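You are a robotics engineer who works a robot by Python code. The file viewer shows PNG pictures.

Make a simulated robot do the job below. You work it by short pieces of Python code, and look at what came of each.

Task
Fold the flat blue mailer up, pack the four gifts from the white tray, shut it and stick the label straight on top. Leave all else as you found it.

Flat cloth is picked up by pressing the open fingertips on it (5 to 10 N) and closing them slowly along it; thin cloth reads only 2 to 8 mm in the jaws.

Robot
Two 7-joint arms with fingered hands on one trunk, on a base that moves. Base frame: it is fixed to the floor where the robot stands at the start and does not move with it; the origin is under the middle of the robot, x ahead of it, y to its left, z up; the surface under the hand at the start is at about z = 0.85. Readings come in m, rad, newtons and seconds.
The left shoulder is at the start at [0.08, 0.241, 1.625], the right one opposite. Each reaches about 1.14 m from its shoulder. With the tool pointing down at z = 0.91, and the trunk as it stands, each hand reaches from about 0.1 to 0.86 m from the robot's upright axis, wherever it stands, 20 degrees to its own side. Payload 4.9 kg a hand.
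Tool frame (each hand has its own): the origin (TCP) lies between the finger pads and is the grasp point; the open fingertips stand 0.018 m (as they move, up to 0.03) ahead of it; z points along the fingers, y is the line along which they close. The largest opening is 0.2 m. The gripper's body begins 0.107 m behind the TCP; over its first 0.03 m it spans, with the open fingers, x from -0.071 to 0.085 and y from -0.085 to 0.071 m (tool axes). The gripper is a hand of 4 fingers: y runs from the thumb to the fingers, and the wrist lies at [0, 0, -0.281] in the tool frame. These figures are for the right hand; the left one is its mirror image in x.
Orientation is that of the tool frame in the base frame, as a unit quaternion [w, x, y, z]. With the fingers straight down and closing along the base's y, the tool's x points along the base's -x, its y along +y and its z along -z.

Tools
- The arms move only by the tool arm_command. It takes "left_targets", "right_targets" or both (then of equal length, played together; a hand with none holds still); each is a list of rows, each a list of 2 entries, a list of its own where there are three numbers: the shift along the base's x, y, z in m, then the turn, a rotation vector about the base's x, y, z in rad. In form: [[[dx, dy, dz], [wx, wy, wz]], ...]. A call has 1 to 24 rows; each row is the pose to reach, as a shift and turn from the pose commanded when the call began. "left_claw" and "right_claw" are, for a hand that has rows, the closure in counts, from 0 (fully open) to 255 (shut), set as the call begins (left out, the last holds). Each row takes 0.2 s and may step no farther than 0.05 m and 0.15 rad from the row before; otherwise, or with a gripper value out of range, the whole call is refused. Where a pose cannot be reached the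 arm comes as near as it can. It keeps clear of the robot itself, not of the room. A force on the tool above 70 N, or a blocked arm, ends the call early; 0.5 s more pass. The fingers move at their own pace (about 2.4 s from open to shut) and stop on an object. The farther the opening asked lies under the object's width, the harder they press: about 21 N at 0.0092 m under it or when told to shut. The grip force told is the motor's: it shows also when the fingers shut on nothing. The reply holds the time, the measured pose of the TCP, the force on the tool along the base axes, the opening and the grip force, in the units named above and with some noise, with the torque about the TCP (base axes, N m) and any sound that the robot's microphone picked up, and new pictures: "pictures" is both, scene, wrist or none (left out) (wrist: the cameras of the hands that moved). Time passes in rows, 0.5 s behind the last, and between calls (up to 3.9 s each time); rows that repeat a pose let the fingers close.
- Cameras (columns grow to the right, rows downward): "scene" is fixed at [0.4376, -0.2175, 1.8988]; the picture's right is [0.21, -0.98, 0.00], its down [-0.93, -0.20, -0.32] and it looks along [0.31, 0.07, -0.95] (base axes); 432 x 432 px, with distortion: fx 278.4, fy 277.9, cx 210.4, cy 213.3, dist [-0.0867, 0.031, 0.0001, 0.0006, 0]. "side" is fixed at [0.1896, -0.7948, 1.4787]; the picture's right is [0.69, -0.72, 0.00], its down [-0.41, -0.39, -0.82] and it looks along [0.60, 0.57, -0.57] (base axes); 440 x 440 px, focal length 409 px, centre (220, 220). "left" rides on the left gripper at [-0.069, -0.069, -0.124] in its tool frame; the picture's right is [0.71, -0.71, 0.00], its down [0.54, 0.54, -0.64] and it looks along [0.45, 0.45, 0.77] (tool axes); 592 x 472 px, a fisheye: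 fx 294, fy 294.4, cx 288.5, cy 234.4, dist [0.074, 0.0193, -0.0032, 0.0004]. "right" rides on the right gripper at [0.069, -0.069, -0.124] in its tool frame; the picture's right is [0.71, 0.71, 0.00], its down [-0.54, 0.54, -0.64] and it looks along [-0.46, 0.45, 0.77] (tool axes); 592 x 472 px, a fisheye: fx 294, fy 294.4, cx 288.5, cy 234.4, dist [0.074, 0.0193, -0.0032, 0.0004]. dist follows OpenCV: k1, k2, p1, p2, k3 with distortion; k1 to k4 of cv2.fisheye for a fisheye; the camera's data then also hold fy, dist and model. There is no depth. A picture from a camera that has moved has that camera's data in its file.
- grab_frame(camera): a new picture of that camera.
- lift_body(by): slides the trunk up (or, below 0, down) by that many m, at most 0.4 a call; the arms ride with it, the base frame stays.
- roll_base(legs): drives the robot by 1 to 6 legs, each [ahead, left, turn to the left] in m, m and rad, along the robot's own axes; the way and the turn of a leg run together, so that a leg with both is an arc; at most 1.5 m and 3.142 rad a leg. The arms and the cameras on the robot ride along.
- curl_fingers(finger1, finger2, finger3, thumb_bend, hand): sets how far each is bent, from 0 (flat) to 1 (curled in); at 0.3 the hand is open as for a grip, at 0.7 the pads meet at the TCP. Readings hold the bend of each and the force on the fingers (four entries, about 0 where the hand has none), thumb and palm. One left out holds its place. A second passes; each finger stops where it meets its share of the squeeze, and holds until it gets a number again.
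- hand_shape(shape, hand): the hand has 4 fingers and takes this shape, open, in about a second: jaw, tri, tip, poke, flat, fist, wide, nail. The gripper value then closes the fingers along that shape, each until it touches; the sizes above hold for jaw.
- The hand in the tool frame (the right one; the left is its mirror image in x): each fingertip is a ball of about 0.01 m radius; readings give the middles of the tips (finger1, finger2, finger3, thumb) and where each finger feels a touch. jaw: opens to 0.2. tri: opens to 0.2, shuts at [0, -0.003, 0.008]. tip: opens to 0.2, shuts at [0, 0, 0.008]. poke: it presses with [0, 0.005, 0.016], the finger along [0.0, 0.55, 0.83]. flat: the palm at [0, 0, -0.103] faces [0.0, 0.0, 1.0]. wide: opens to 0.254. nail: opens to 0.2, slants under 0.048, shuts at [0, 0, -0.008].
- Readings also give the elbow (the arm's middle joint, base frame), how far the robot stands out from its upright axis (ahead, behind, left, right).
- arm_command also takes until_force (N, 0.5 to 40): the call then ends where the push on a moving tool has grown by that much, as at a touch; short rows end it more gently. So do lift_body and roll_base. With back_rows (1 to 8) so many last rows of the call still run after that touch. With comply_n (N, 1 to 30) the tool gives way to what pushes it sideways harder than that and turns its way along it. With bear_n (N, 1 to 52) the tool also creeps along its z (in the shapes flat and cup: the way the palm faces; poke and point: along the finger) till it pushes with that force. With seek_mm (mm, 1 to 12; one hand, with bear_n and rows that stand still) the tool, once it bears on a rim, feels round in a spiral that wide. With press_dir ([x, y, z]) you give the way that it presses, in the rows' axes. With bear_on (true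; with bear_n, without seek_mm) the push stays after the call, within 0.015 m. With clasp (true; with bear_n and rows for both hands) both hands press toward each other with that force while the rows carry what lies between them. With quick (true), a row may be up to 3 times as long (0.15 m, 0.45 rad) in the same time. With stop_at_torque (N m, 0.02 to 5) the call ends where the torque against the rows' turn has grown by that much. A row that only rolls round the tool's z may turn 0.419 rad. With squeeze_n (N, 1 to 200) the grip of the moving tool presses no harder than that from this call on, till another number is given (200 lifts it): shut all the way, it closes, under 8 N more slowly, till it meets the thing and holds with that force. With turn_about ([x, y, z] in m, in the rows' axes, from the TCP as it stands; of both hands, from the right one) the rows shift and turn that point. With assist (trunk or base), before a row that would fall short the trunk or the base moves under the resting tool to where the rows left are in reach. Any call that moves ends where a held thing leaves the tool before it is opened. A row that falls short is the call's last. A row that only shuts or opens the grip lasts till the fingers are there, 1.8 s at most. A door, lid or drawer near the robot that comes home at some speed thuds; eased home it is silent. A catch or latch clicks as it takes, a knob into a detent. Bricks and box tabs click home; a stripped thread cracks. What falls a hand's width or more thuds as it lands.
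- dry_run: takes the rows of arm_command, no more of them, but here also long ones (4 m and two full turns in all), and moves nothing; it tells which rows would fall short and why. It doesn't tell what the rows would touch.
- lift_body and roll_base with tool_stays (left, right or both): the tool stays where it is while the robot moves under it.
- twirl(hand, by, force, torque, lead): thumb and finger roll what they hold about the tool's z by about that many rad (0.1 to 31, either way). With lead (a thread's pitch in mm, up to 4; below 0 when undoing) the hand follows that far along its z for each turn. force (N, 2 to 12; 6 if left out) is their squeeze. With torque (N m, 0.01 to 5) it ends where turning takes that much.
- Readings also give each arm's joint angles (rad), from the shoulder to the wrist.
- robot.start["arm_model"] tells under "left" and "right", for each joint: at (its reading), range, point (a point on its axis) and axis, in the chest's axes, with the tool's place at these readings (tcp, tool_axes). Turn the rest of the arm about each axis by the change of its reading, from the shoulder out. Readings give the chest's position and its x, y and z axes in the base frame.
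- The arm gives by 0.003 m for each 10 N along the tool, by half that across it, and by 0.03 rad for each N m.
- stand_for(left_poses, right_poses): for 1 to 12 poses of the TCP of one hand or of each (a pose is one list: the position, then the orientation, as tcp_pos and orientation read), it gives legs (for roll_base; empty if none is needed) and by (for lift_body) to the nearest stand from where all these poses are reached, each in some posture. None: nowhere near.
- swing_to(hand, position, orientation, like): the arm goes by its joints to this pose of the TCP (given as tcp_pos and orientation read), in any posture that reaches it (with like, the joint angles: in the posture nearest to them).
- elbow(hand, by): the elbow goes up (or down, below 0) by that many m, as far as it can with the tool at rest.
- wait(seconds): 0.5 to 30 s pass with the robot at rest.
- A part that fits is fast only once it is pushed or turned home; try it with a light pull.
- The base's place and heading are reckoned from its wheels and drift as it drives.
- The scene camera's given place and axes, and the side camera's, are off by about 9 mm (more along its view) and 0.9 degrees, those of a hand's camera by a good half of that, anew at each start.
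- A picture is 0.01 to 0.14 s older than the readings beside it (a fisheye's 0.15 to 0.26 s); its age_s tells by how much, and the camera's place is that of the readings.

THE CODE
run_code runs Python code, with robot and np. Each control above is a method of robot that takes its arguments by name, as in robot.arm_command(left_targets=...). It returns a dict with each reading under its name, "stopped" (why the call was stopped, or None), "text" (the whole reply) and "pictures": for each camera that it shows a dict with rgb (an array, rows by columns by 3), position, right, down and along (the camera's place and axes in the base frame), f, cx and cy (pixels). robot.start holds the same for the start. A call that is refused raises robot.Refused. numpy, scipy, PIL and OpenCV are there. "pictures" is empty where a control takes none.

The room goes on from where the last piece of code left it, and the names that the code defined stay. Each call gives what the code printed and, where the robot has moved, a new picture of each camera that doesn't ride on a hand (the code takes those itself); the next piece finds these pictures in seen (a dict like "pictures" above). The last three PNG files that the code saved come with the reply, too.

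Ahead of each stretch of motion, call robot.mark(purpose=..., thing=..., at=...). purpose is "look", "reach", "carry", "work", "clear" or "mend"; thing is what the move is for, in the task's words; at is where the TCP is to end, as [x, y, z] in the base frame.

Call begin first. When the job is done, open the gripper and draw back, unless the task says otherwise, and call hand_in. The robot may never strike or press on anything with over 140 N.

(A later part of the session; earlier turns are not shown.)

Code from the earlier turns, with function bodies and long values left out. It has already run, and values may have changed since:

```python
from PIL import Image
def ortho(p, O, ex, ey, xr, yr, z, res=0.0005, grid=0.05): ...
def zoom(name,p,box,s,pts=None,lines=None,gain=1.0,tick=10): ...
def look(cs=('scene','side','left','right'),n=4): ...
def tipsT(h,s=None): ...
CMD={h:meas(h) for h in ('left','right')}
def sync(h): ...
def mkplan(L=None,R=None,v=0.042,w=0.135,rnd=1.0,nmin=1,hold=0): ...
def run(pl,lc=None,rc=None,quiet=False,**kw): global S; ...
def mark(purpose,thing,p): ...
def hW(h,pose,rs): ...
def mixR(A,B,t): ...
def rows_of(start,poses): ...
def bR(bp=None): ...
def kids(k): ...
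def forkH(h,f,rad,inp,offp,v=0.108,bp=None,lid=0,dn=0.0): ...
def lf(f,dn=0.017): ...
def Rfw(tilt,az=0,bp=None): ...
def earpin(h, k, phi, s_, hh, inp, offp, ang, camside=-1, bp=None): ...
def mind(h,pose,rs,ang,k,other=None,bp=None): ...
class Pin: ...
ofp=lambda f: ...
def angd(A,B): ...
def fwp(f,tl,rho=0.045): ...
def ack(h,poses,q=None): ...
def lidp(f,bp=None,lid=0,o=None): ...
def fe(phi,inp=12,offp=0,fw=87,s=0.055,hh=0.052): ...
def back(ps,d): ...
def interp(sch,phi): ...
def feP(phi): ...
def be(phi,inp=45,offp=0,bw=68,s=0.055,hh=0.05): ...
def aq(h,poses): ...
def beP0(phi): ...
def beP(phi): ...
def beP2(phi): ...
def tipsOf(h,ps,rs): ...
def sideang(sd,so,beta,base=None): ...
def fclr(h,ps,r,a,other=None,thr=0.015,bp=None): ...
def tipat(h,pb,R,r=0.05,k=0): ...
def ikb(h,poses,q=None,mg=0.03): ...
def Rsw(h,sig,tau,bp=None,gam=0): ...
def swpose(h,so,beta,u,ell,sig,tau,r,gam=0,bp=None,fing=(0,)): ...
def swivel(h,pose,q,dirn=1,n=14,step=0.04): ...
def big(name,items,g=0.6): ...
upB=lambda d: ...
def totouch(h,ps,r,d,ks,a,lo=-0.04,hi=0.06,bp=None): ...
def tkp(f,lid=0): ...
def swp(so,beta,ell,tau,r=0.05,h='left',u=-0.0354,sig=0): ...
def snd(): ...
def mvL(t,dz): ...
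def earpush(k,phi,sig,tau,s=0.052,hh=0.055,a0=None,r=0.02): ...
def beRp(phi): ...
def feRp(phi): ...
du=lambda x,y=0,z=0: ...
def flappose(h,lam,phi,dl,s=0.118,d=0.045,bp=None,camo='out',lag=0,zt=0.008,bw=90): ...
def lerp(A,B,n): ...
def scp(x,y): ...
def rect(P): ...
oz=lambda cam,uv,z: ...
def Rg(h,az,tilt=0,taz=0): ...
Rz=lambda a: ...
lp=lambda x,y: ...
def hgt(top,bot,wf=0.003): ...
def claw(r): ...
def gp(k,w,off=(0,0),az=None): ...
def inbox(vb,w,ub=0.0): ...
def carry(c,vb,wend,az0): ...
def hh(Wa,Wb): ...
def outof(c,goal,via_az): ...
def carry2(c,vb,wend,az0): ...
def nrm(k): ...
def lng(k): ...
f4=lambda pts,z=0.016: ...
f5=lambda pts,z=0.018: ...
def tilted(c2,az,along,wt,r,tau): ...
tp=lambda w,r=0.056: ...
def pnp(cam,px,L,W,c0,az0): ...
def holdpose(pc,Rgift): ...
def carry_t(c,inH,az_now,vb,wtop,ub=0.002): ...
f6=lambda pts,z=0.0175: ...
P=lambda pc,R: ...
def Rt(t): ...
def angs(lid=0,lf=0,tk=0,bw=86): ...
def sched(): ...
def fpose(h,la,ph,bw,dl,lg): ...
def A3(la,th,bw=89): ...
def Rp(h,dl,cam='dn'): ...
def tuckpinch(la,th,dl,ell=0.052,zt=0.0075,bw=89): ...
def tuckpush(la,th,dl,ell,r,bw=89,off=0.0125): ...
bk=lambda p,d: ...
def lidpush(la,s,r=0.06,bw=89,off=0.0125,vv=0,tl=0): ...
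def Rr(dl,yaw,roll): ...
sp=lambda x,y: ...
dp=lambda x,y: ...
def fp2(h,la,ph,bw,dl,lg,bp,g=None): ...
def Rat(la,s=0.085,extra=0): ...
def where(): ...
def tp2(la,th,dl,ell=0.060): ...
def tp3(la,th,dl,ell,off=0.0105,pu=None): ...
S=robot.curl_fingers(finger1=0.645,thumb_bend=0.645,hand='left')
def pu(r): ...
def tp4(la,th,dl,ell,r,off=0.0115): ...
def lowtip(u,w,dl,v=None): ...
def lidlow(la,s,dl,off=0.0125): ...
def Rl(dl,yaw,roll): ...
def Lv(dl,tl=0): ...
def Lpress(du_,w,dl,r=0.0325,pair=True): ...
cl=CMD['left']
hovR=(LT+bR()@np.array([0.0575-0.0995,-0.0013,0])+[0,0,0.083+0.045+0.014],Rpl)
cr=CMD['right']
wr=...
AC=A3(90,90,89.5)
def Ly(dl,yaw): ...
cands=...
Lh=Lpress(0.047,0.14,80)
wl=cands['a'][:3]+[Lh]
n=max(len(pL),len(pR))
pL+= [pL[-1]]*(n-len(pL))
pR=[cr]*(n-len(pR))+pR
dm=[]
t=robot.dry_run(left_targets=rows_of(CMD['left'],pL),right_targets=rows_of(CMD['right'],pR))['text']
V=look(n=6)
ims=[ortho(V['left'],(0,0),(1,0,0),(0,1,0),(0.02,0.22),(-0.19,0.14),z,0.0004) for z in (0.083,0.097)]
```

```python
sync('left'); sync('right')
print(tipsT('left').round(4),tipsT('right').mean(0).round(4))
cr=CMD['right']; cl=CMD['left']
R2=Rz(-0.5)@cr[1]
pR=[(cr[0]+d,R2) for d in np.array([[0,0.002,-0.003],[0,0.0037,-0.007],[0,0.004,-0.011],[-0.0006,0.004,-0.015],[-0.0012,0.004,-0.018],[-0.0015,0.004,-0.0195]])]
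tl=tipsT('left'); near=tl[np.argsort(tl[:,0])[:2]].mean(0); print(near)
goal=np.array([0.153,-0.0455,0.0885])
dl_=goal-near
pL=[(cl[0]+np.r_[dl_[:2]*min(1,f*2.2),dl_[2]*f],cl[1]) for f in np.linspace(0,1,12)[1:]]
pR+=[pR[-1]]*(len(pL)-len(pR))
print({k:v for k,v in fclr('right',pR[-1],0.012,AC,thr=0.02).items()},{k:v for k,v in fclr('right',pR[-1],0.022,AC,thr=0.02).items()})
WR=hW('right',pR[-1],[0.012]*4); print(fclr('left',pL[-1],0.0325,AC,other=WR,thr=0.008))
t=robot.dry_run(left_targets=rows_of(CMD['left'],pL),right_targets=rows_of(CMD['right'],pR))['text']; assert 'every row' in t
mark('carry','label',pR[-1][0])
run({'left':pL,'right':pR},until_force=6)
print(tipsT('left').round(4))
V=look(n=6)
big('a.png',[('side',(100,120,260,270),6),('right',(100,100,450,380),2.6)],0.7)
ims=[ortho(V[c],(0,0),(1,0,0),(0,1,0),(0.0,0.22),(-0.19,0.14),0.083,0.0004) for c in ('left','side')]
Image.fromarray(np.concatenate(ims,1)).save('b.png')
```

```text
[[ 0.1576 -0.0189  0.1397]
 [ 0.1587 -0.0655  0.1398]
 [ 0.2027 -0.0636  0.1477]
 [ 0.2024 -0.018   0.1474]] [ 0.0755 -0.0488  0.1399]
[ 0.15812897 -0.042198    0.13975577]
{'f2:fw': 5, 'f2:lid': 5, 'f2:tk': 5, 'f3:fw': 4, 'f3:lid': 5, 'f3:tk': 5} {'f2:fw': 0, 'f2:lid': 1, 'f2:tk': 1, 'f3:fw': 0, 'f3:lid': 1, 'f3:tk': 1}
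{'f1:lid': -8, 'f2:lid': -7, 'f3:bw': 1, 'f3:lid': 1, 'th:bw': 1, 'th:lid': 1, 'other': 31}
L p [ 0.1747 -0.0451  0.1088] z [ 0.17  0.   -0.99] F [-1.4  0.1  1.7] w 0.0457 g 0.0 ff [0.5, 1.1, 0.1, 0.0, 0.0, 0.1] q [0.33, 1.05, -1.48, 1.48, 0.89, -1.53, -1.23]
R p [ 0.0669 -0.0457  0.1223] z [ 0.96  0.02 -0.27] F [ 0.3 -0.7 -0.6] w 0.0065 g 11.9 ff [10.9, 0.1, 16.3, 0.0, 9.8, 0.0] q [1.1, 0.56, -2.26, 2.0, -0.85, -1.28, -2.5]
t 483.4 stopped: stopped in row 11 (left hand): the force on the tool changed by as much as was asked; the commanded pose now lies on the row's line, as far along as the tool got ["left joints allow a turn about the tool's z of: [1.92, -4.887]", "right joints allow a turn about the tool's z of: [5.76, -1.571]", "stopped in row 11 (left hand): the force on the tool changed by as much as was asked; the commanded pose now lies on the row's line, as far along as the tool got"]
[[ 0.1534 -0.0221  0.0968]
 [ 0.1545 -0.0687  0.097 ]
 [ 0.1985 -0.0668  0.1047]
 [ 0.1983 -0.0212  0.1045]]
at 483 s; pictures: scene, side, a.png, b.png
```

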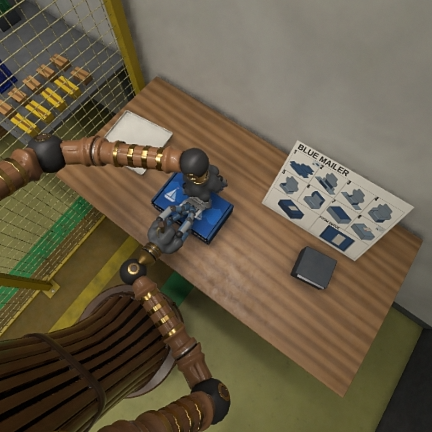

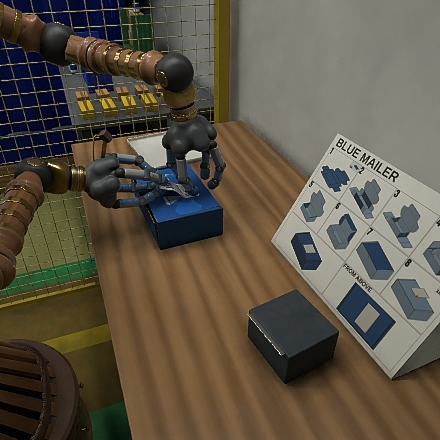

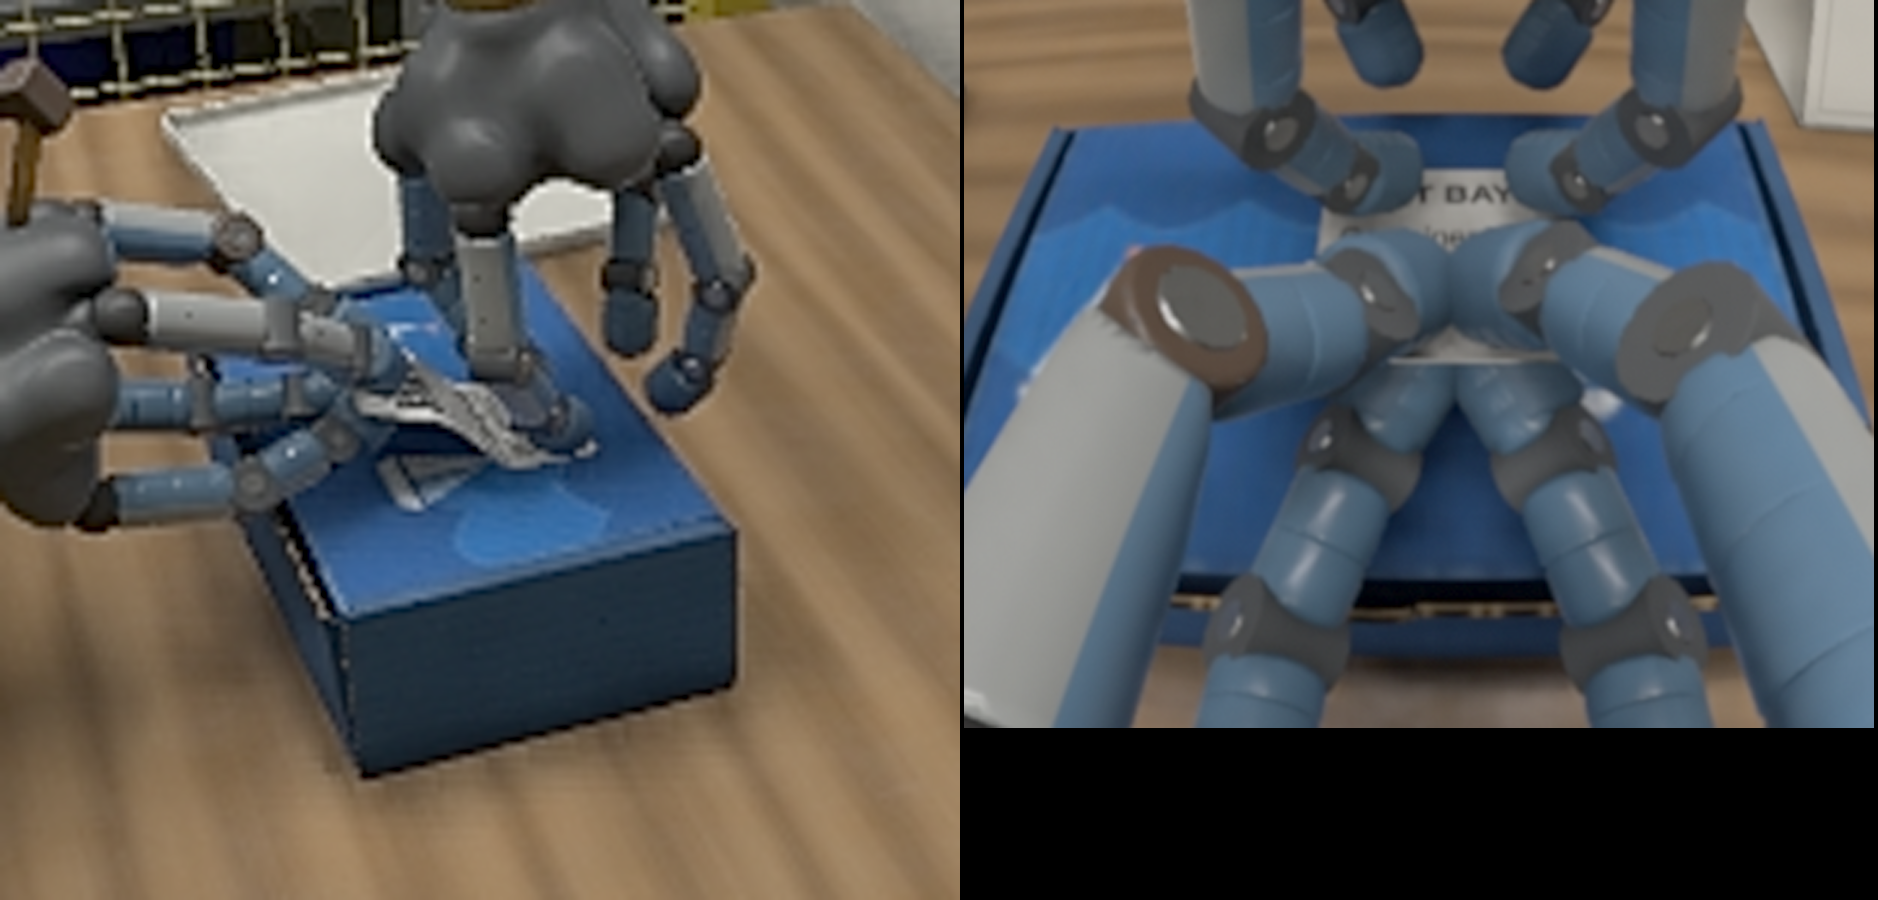

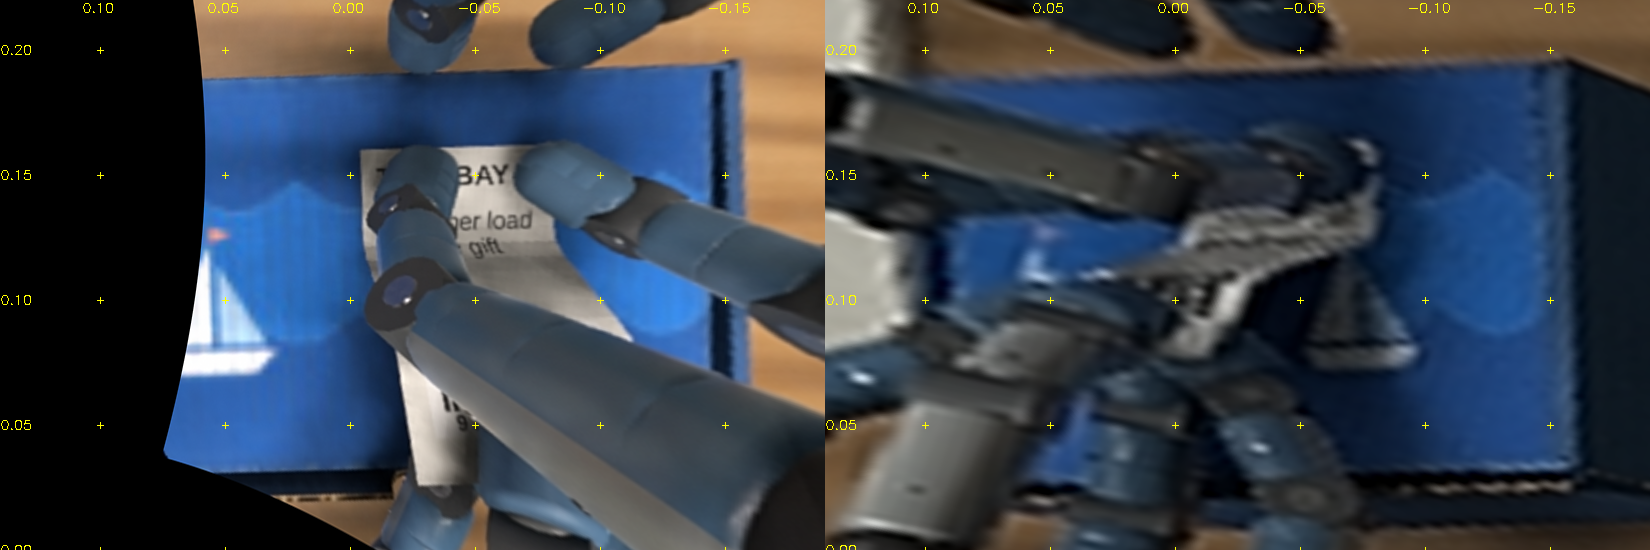

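```python
cr=CMD['right']; cl=CMD['left']
eb=bR()[:,0]
pR=[(cr[0]-a*eb+[0,0,b],cr[1]) for a,b in [(0,0.001),(0,0.004),(0.003,0.005),(0.012,0.005),(0.026,0.004),(0.044,0.003),(0.064,0.005),(0.08,0.012)]]
pL=[(cl[0]+[0,0,-0.0025],cl[1])]*len(pR)
for ps in pR[1:]: print(min(fclr('right',ps,0.021,AC,thr=0.05).values()),end=' ')
t=robot.dry_run(left_targets=rows_of(CMD['left'],pL),right_targets=rows_of(CMD['right'],pR))['text']; assert 'every row' in t
mark('clear','label',pR[-1][0])
run({'left':pL,'right':pR},rc=claw(0.021))
V=look(n=6)
big('a.png',[('side',(100,120,260,270),6),('right',(100,50,450,330),2.6)],0.7)
ims=[ortho(V[c],(0,0),(1,0,0),(0,1,0),(0.0,0.22),(-0.19,0.14),0.083,0.0004) for c in ('left','side')]
Image.fromarray(np.concatenate(ims,1)).save('b.png')
```

```text
5 7 9 10 12 20 36 L p [ 0.1742 -0.0451  0.1079] z [ 0.17  0.01 -0.99] F [-1.   0.1  6.7] w 0.0458 g 0.1 ff [4.3, 1.5, 0.0, 0.0, 0.0, 0.0] q [0.33, 1.05, -1.48, 1.48, 0.89, -1.53, -1.23]
R p [-0.0147 -0.0487  0.134 ] z [ 0.96  0.02 -0.27] F [-0.2 -0.3 -0.3] w 0.0232 g 0.1 ff [0.1, 0.0, 0.4, 0.0, 0.0, 0.1] q [1.12, 0.61, -2.46, 2.13, -0.92, -1.47, -2.44]
t 485.5 stopped: None ["left joints allow a turn about the tool's z of: [1.92, -4.887]", "right joints allow a turn about the tool's z of: [5.411, -1.222]"]
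at 486 s; pictures: scene, side, a.png, b.png
```

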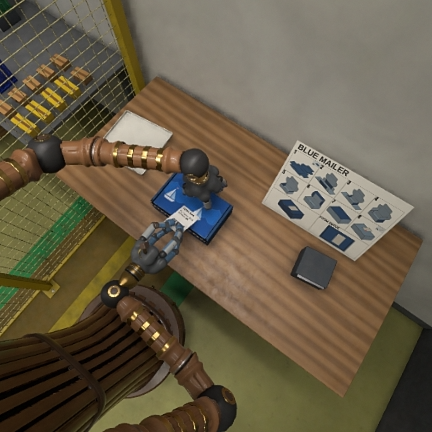

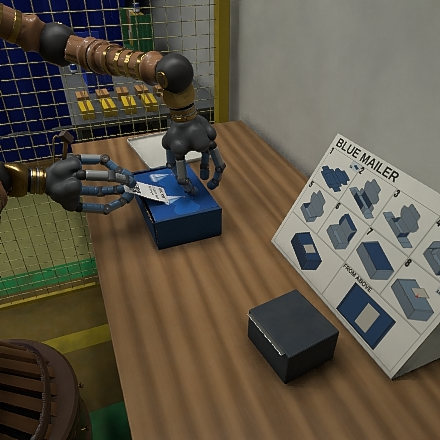

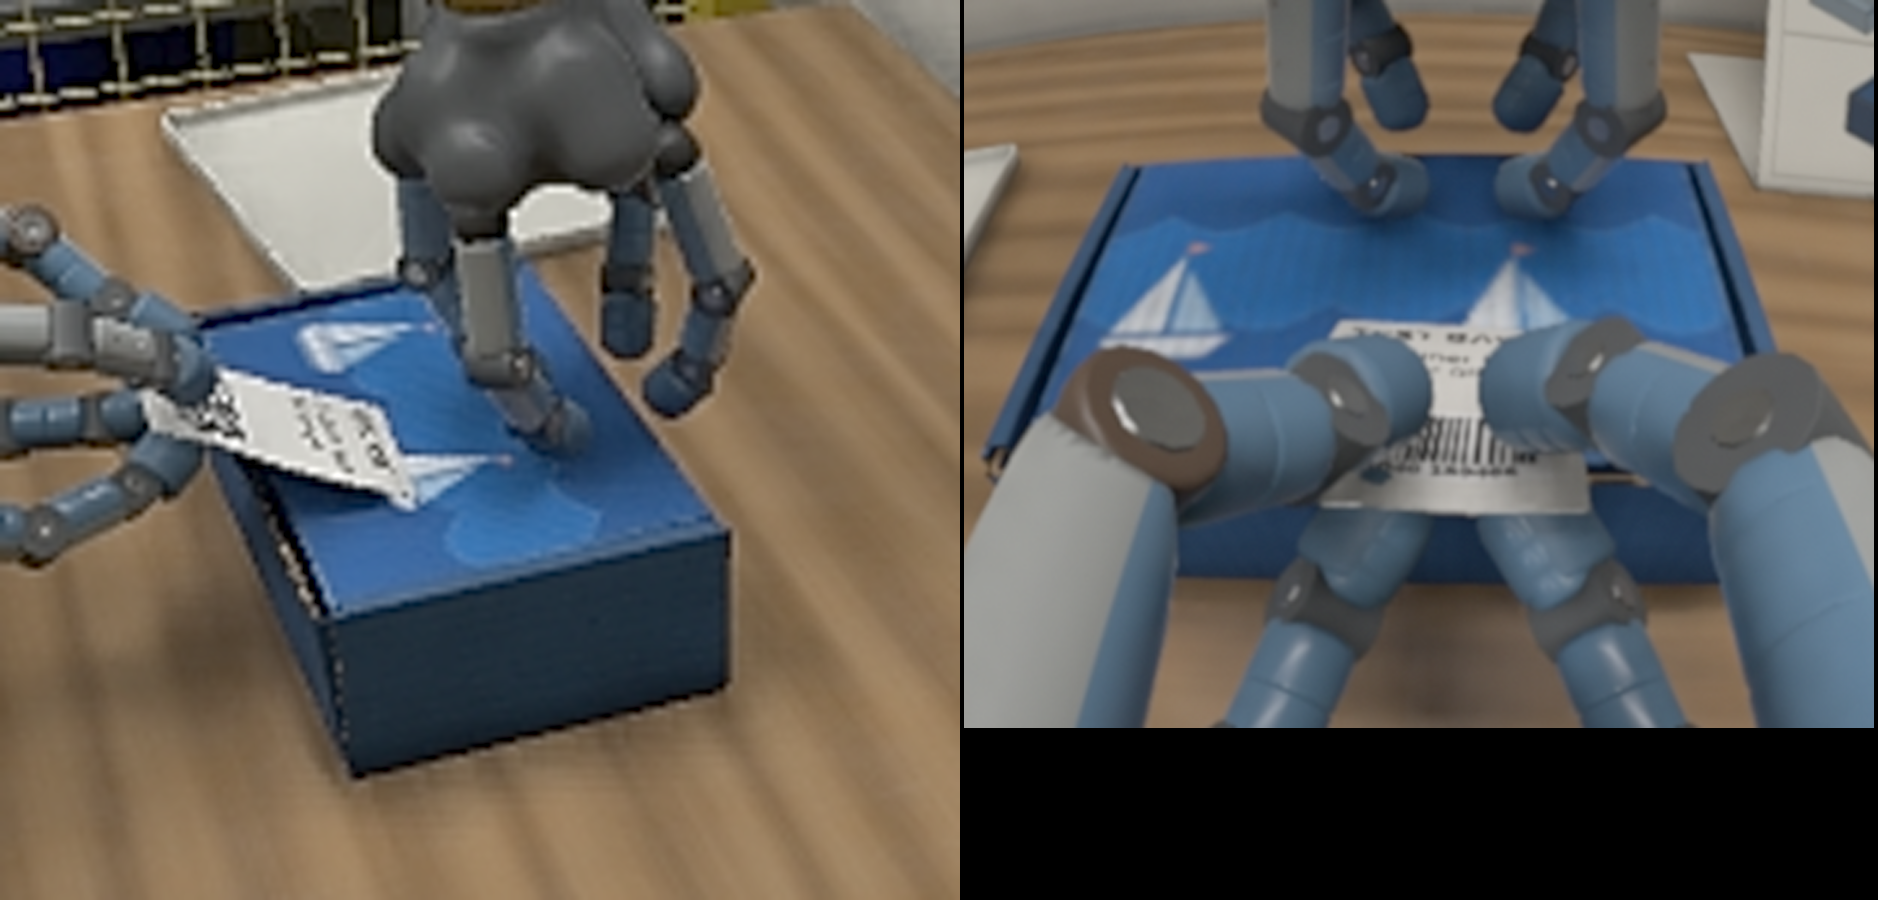

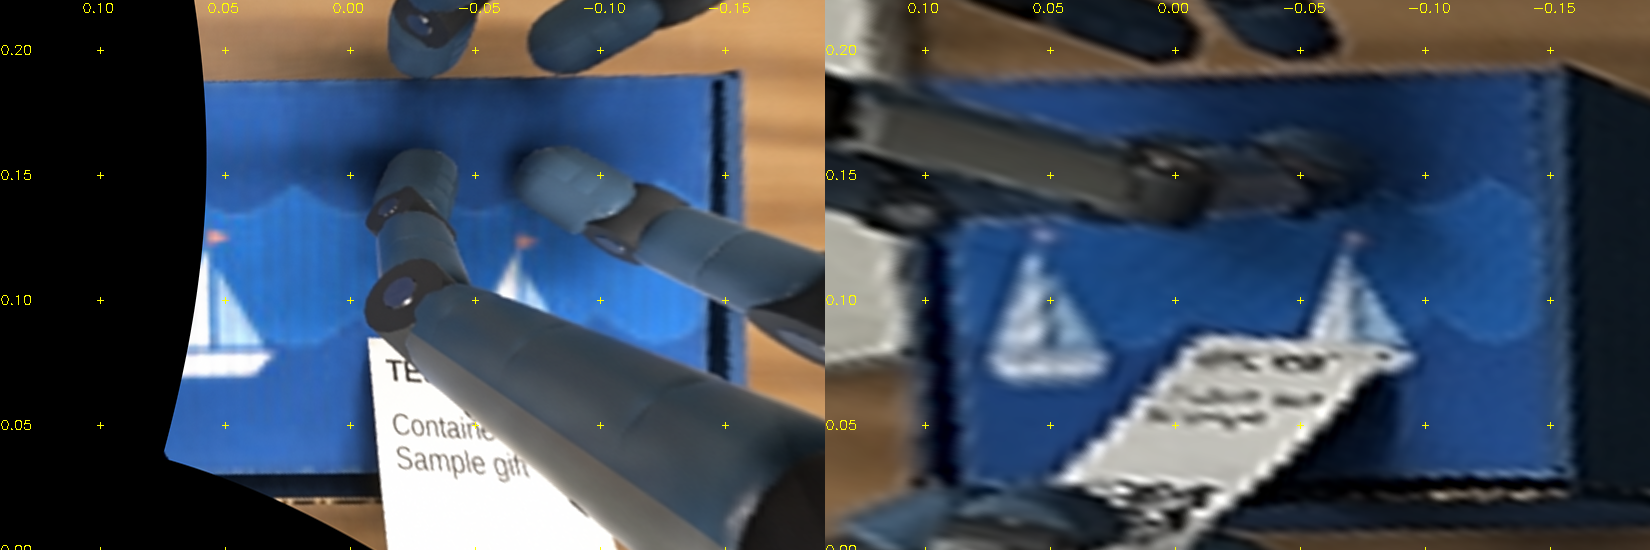

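```python
print('\n'.join(l for l in S['text'].split('\n') if l.startswith('right')))
V=look(n=10)
tt=tipsT('right'); print(tt.round(4))
zoom('a.png',V['right'],(200,150,380,290),8,pts=tt,gain=1.3)
zoom('b.png',V['side'],(105,160,185,220),16,pts=tt,gain=1.2)
big('c.png',[('left',(0,60,300,360),3),('scene',(150,195,205,250),16)],0.8)
```

```text
right_tcp_pos: [0.6675, -0.03, 0.9828]
right_orientation: [-0.115, 0.661, -0.447, 0.592]
right_force: [-0.3, -0.2, -0.3]
right_moment: [-0.02, 0.01, 0.01]
right_grip_width: 0.0232
right_gripper_force: 0.1
right_shape: jaw
right_bend: [0.66, 0.66, 0.66, 0.65]
right_finger forces: [0.1, 0.0, 0.4, 0.0, 0.0, 0.1]
right_fingertips: [[0.0211, -0.0002, 0.0075], [-0.0003, 0.0206, 0.0077], [-0.021, -0.0002, 0.0078], [0.0004, -0.0208, 0.008]]
right_touch: [-, -, [-0.0143, -0.0065, 0.0095], -]
right_joint angles: [1.124, 0.614, -2.459, 2.135, -0.918, -1.466, -2.445]
right_elbow: [0.1953, -0.2734, 1.0736]
right joints allow a turn about the tool's z of: [5.411, -1.222]
[[-0.0031 -0.0633  0.1464]
 [-0.011  -0.063   0.1177]
 [-0.0116 -0.0337  0.1177]
 [-0.0033 -0.0341  0.1463]]
at 486 s; pictures: a.png, b.png, c.png
```

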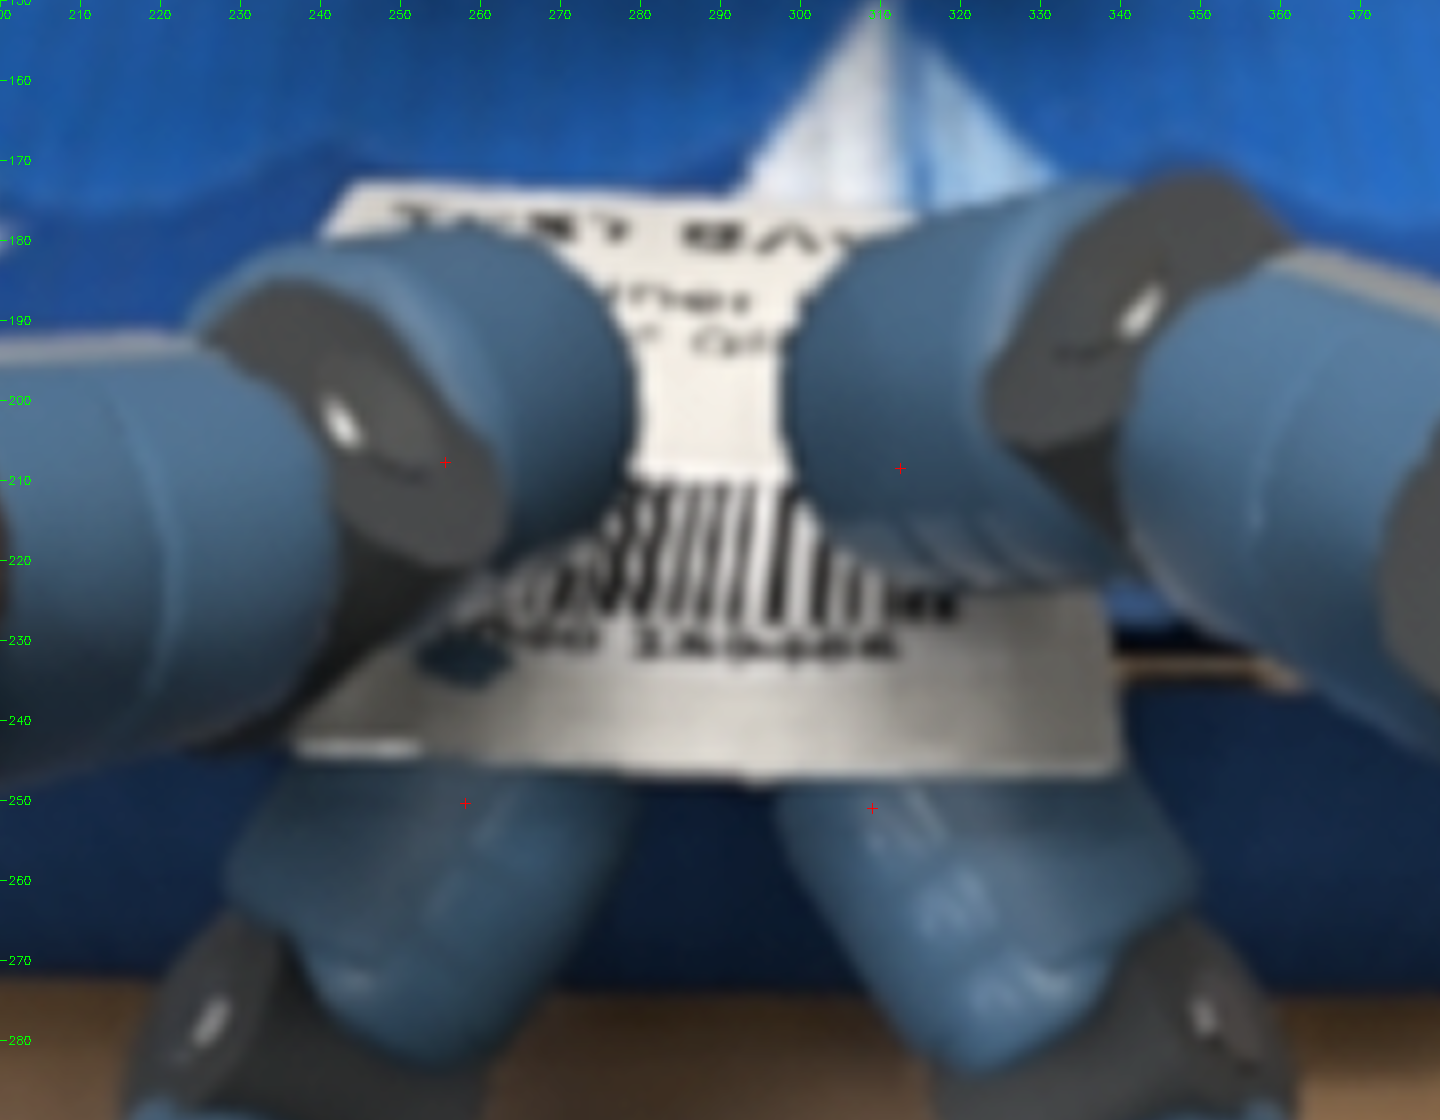

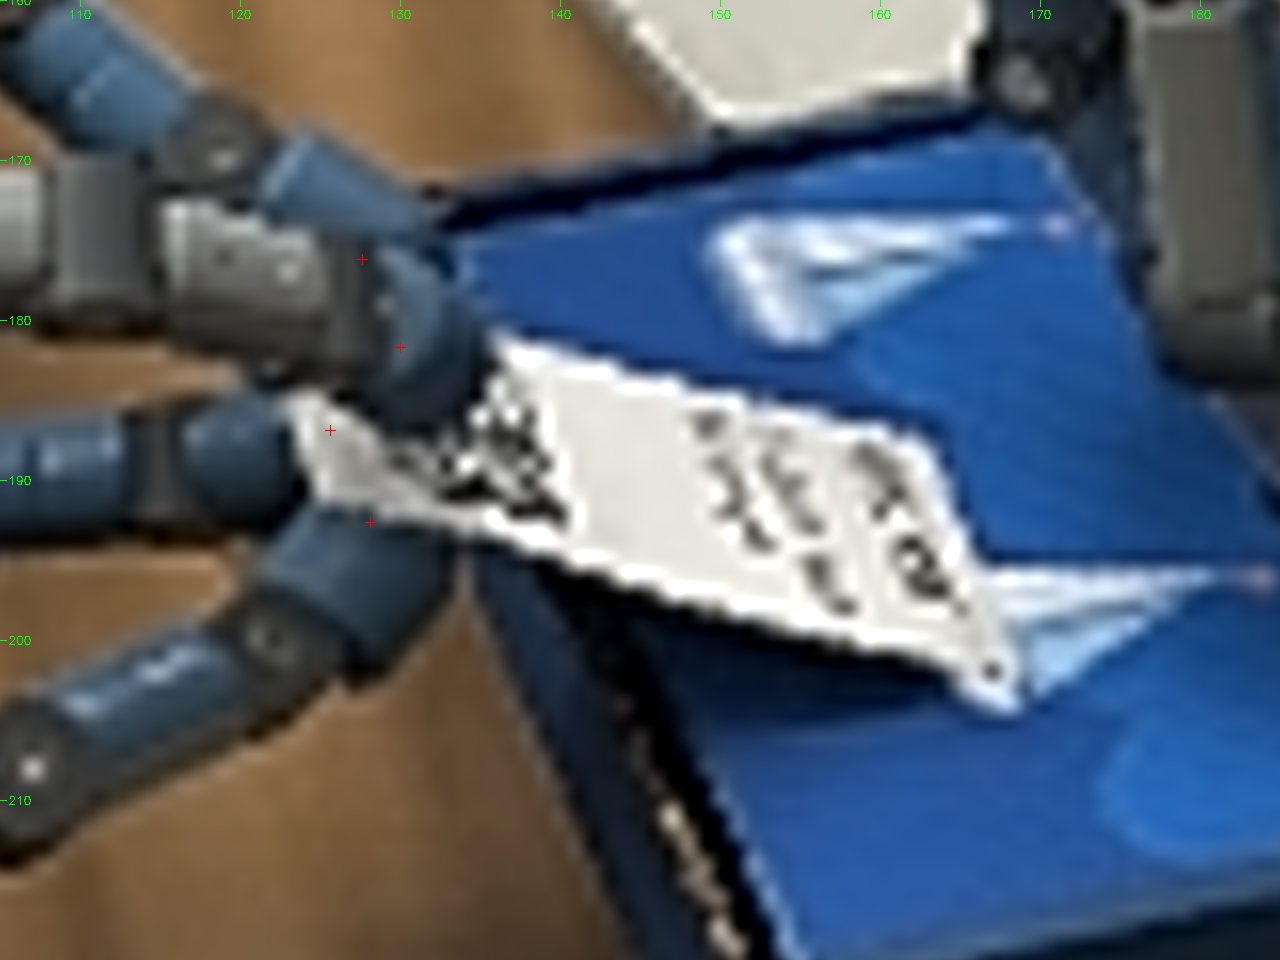

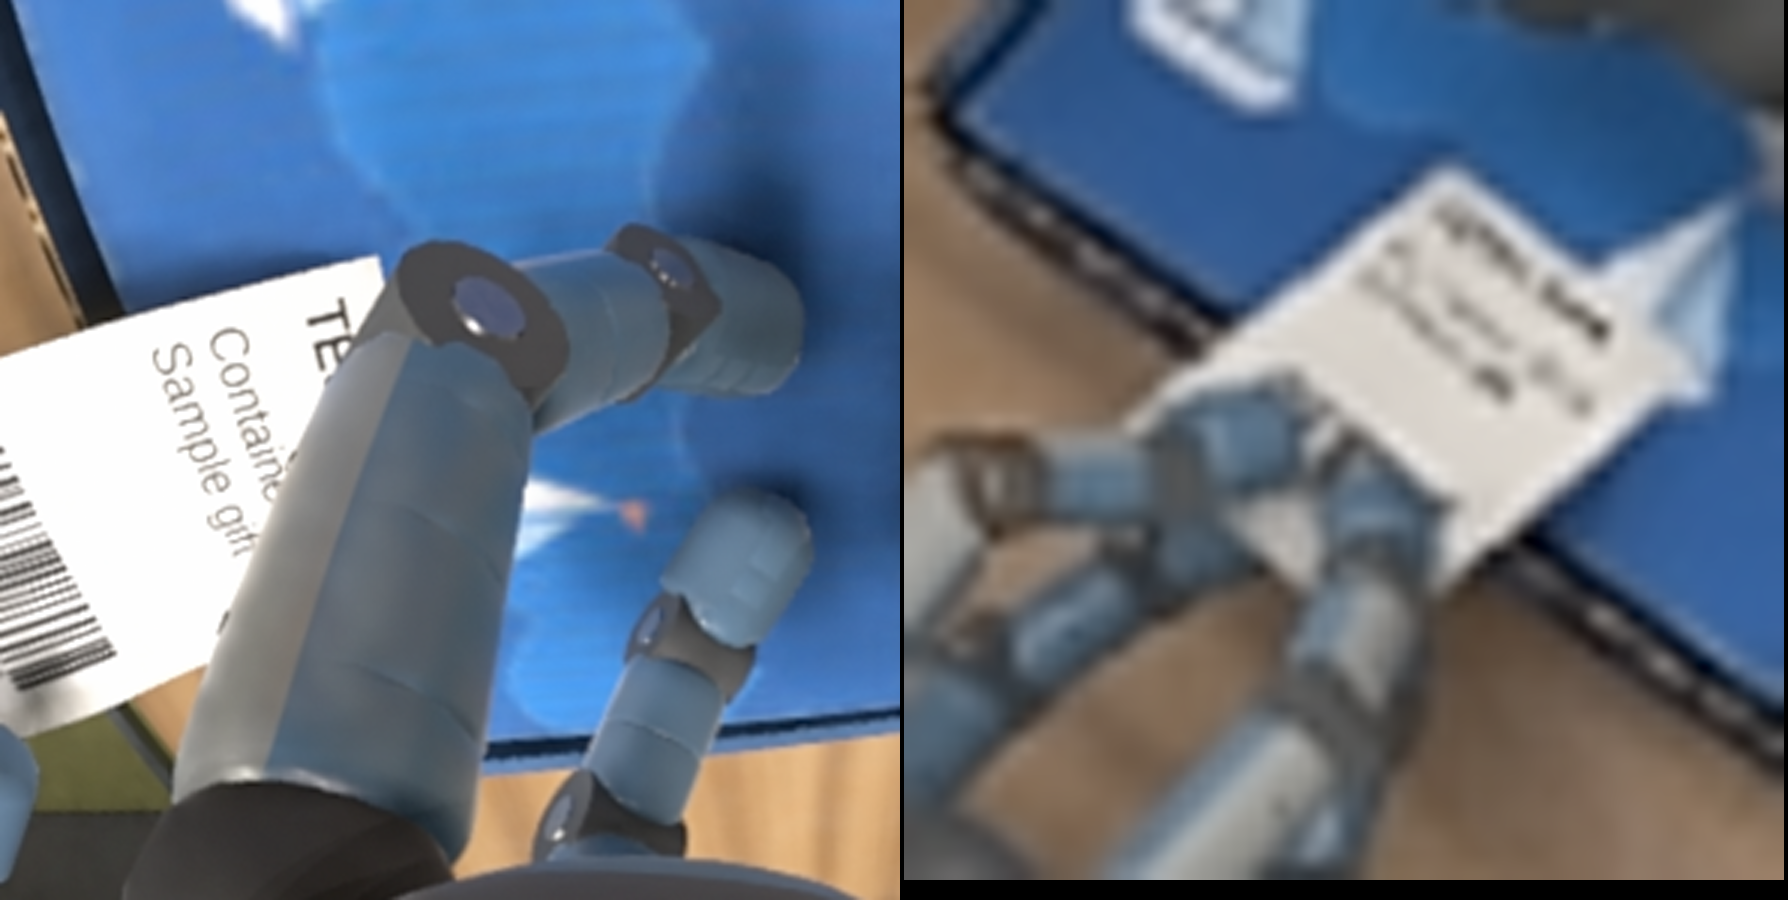

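```python
sync('left')
cr=CMD['right']; cl=CMD['left']
Lh=Lpress(0.030,0.135,90,r=0.021,pair=False)
pL=mkplan(L=[(cl[0]+[0,0,0.015],cl[1]),Lh],v=0.015,nmin=5)['left']
pR=[(cr[0]+[0,0.0005,-0.003]*np.array(min(1,(i+1)/2)),cr[1]) for i in range(len(pL))]+[(cr[0]+[0,0.0005,-0.003],cr[1])]
pL+=[pL[-1]]
print(len(pL),[min(fclr('left',ps,0.025,AC,thr=0.05).values(),default=99) for ps in pL])
t=robot.dry_run(left_targets=rows_of(CMD['left'],pL),right_targets=rows_of(CMD['right'],pR))['text']; assert 'every row' in t
mark('mend','label',pR[-1][0])
run({'left':pL,'right':pR},lc=claw(0.021),rc=255,squeeze_n=10)
print(S['right_fingertips'],S['right_bend'],S.get('right_touch'),S['left_fingertips'])
V=look(n=6)
big('a.png',[('side',(100,120,260,270),6),('right',(150,100,420,330),3.4)],0.7)
```

```text
6 [11, 19, 26, 32, 39, 39]
L p [ 0.1403 -0.046   0.1411] z [ 0. -0. -1.] F [ 0.1  0.3 -0.2] w 0.0232 g 0.1 ff [0.0, 0.0, 0.0, 0.0, 0.0, 0.0] q [0.32, 1.07, -1.4, 1.48, 1.05, -1.67, -1.25]
R p [-0.0147 -0.0478  0.1299] z [ 0.96  0.02 -0.27] F [-0.2 -0.7  0. ] w 0.0053 g 10.4 ff [0.0, 8.4, 5.0, 0.0, 0.1, 0.1] q [1.12, 0.61, -2.46, 2.13, -0.92, -1.47, -2.44]
t 488.1 stopped: None ["left joints allow a turn about the tool's z of: [1.745, -4.538]", "right joints allow a turn about the tool's z of: [5.411, -1.222]"]
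[[0.0115, 0.0016, 0.0082], [-0.001, 0.0105, 0.0068], [-0.0126, -0.0001, 0.0053], [-0.0002, -0.0097, 0.0084]] [0.7, 0.7, 0.7, 0.7] [None, [0.0015, 0.0063, 0.0065], [-0.0071, -0.0014, 0.0062], None] [[-0.0203, 0.0002, 0.0085], [0.0003, 0.0215, 0.0081], [0.021, 0.0002, 0.008], [-0.0003, -0.0213, 0.0078]]
at 488 s; pictures: scene, side, a.png
```

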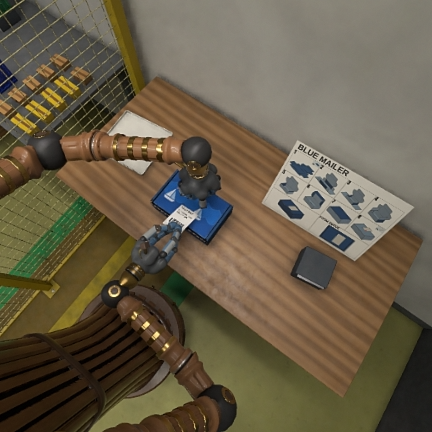

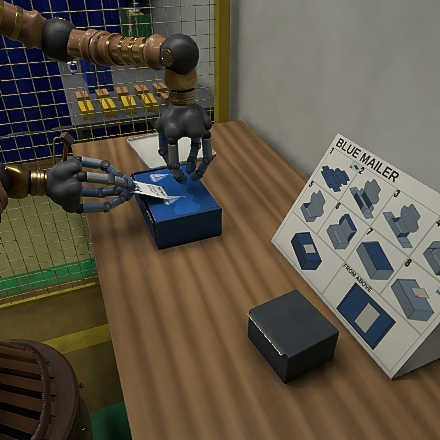

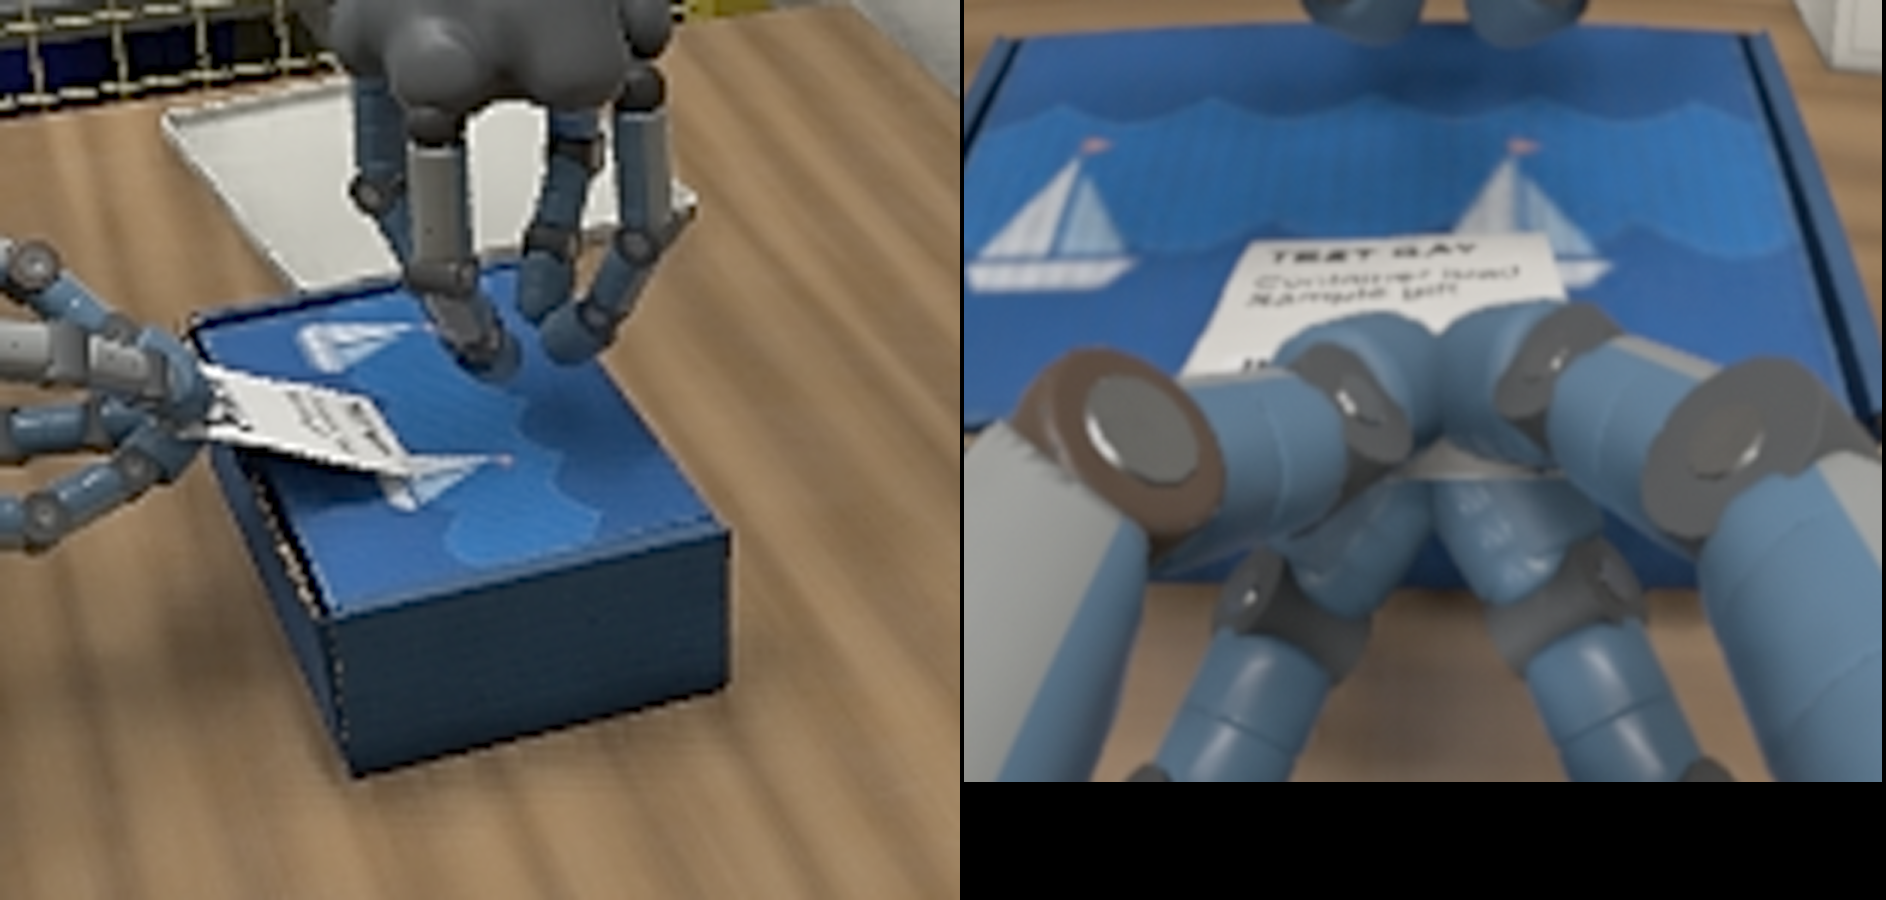

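```python
V=look(n=8)
zoom('a.png',V['right'],(200,150,360,260),9,gain=1.3)
zoom('b.png',V['side'],(115,165,185,215),16,gain=1.0)
ims=[ortho(V[c],(0,0),(1,0,0),(0,1,0),(-0.02,0.22),(-0.19,0.14),0.083,0.0004) for c in ('left','right')]
Image.fromarray(np.concatenate(ims,1)).save('c.png')
```

```text
at 488 s; pictures: a.png, b.png, c.png
```

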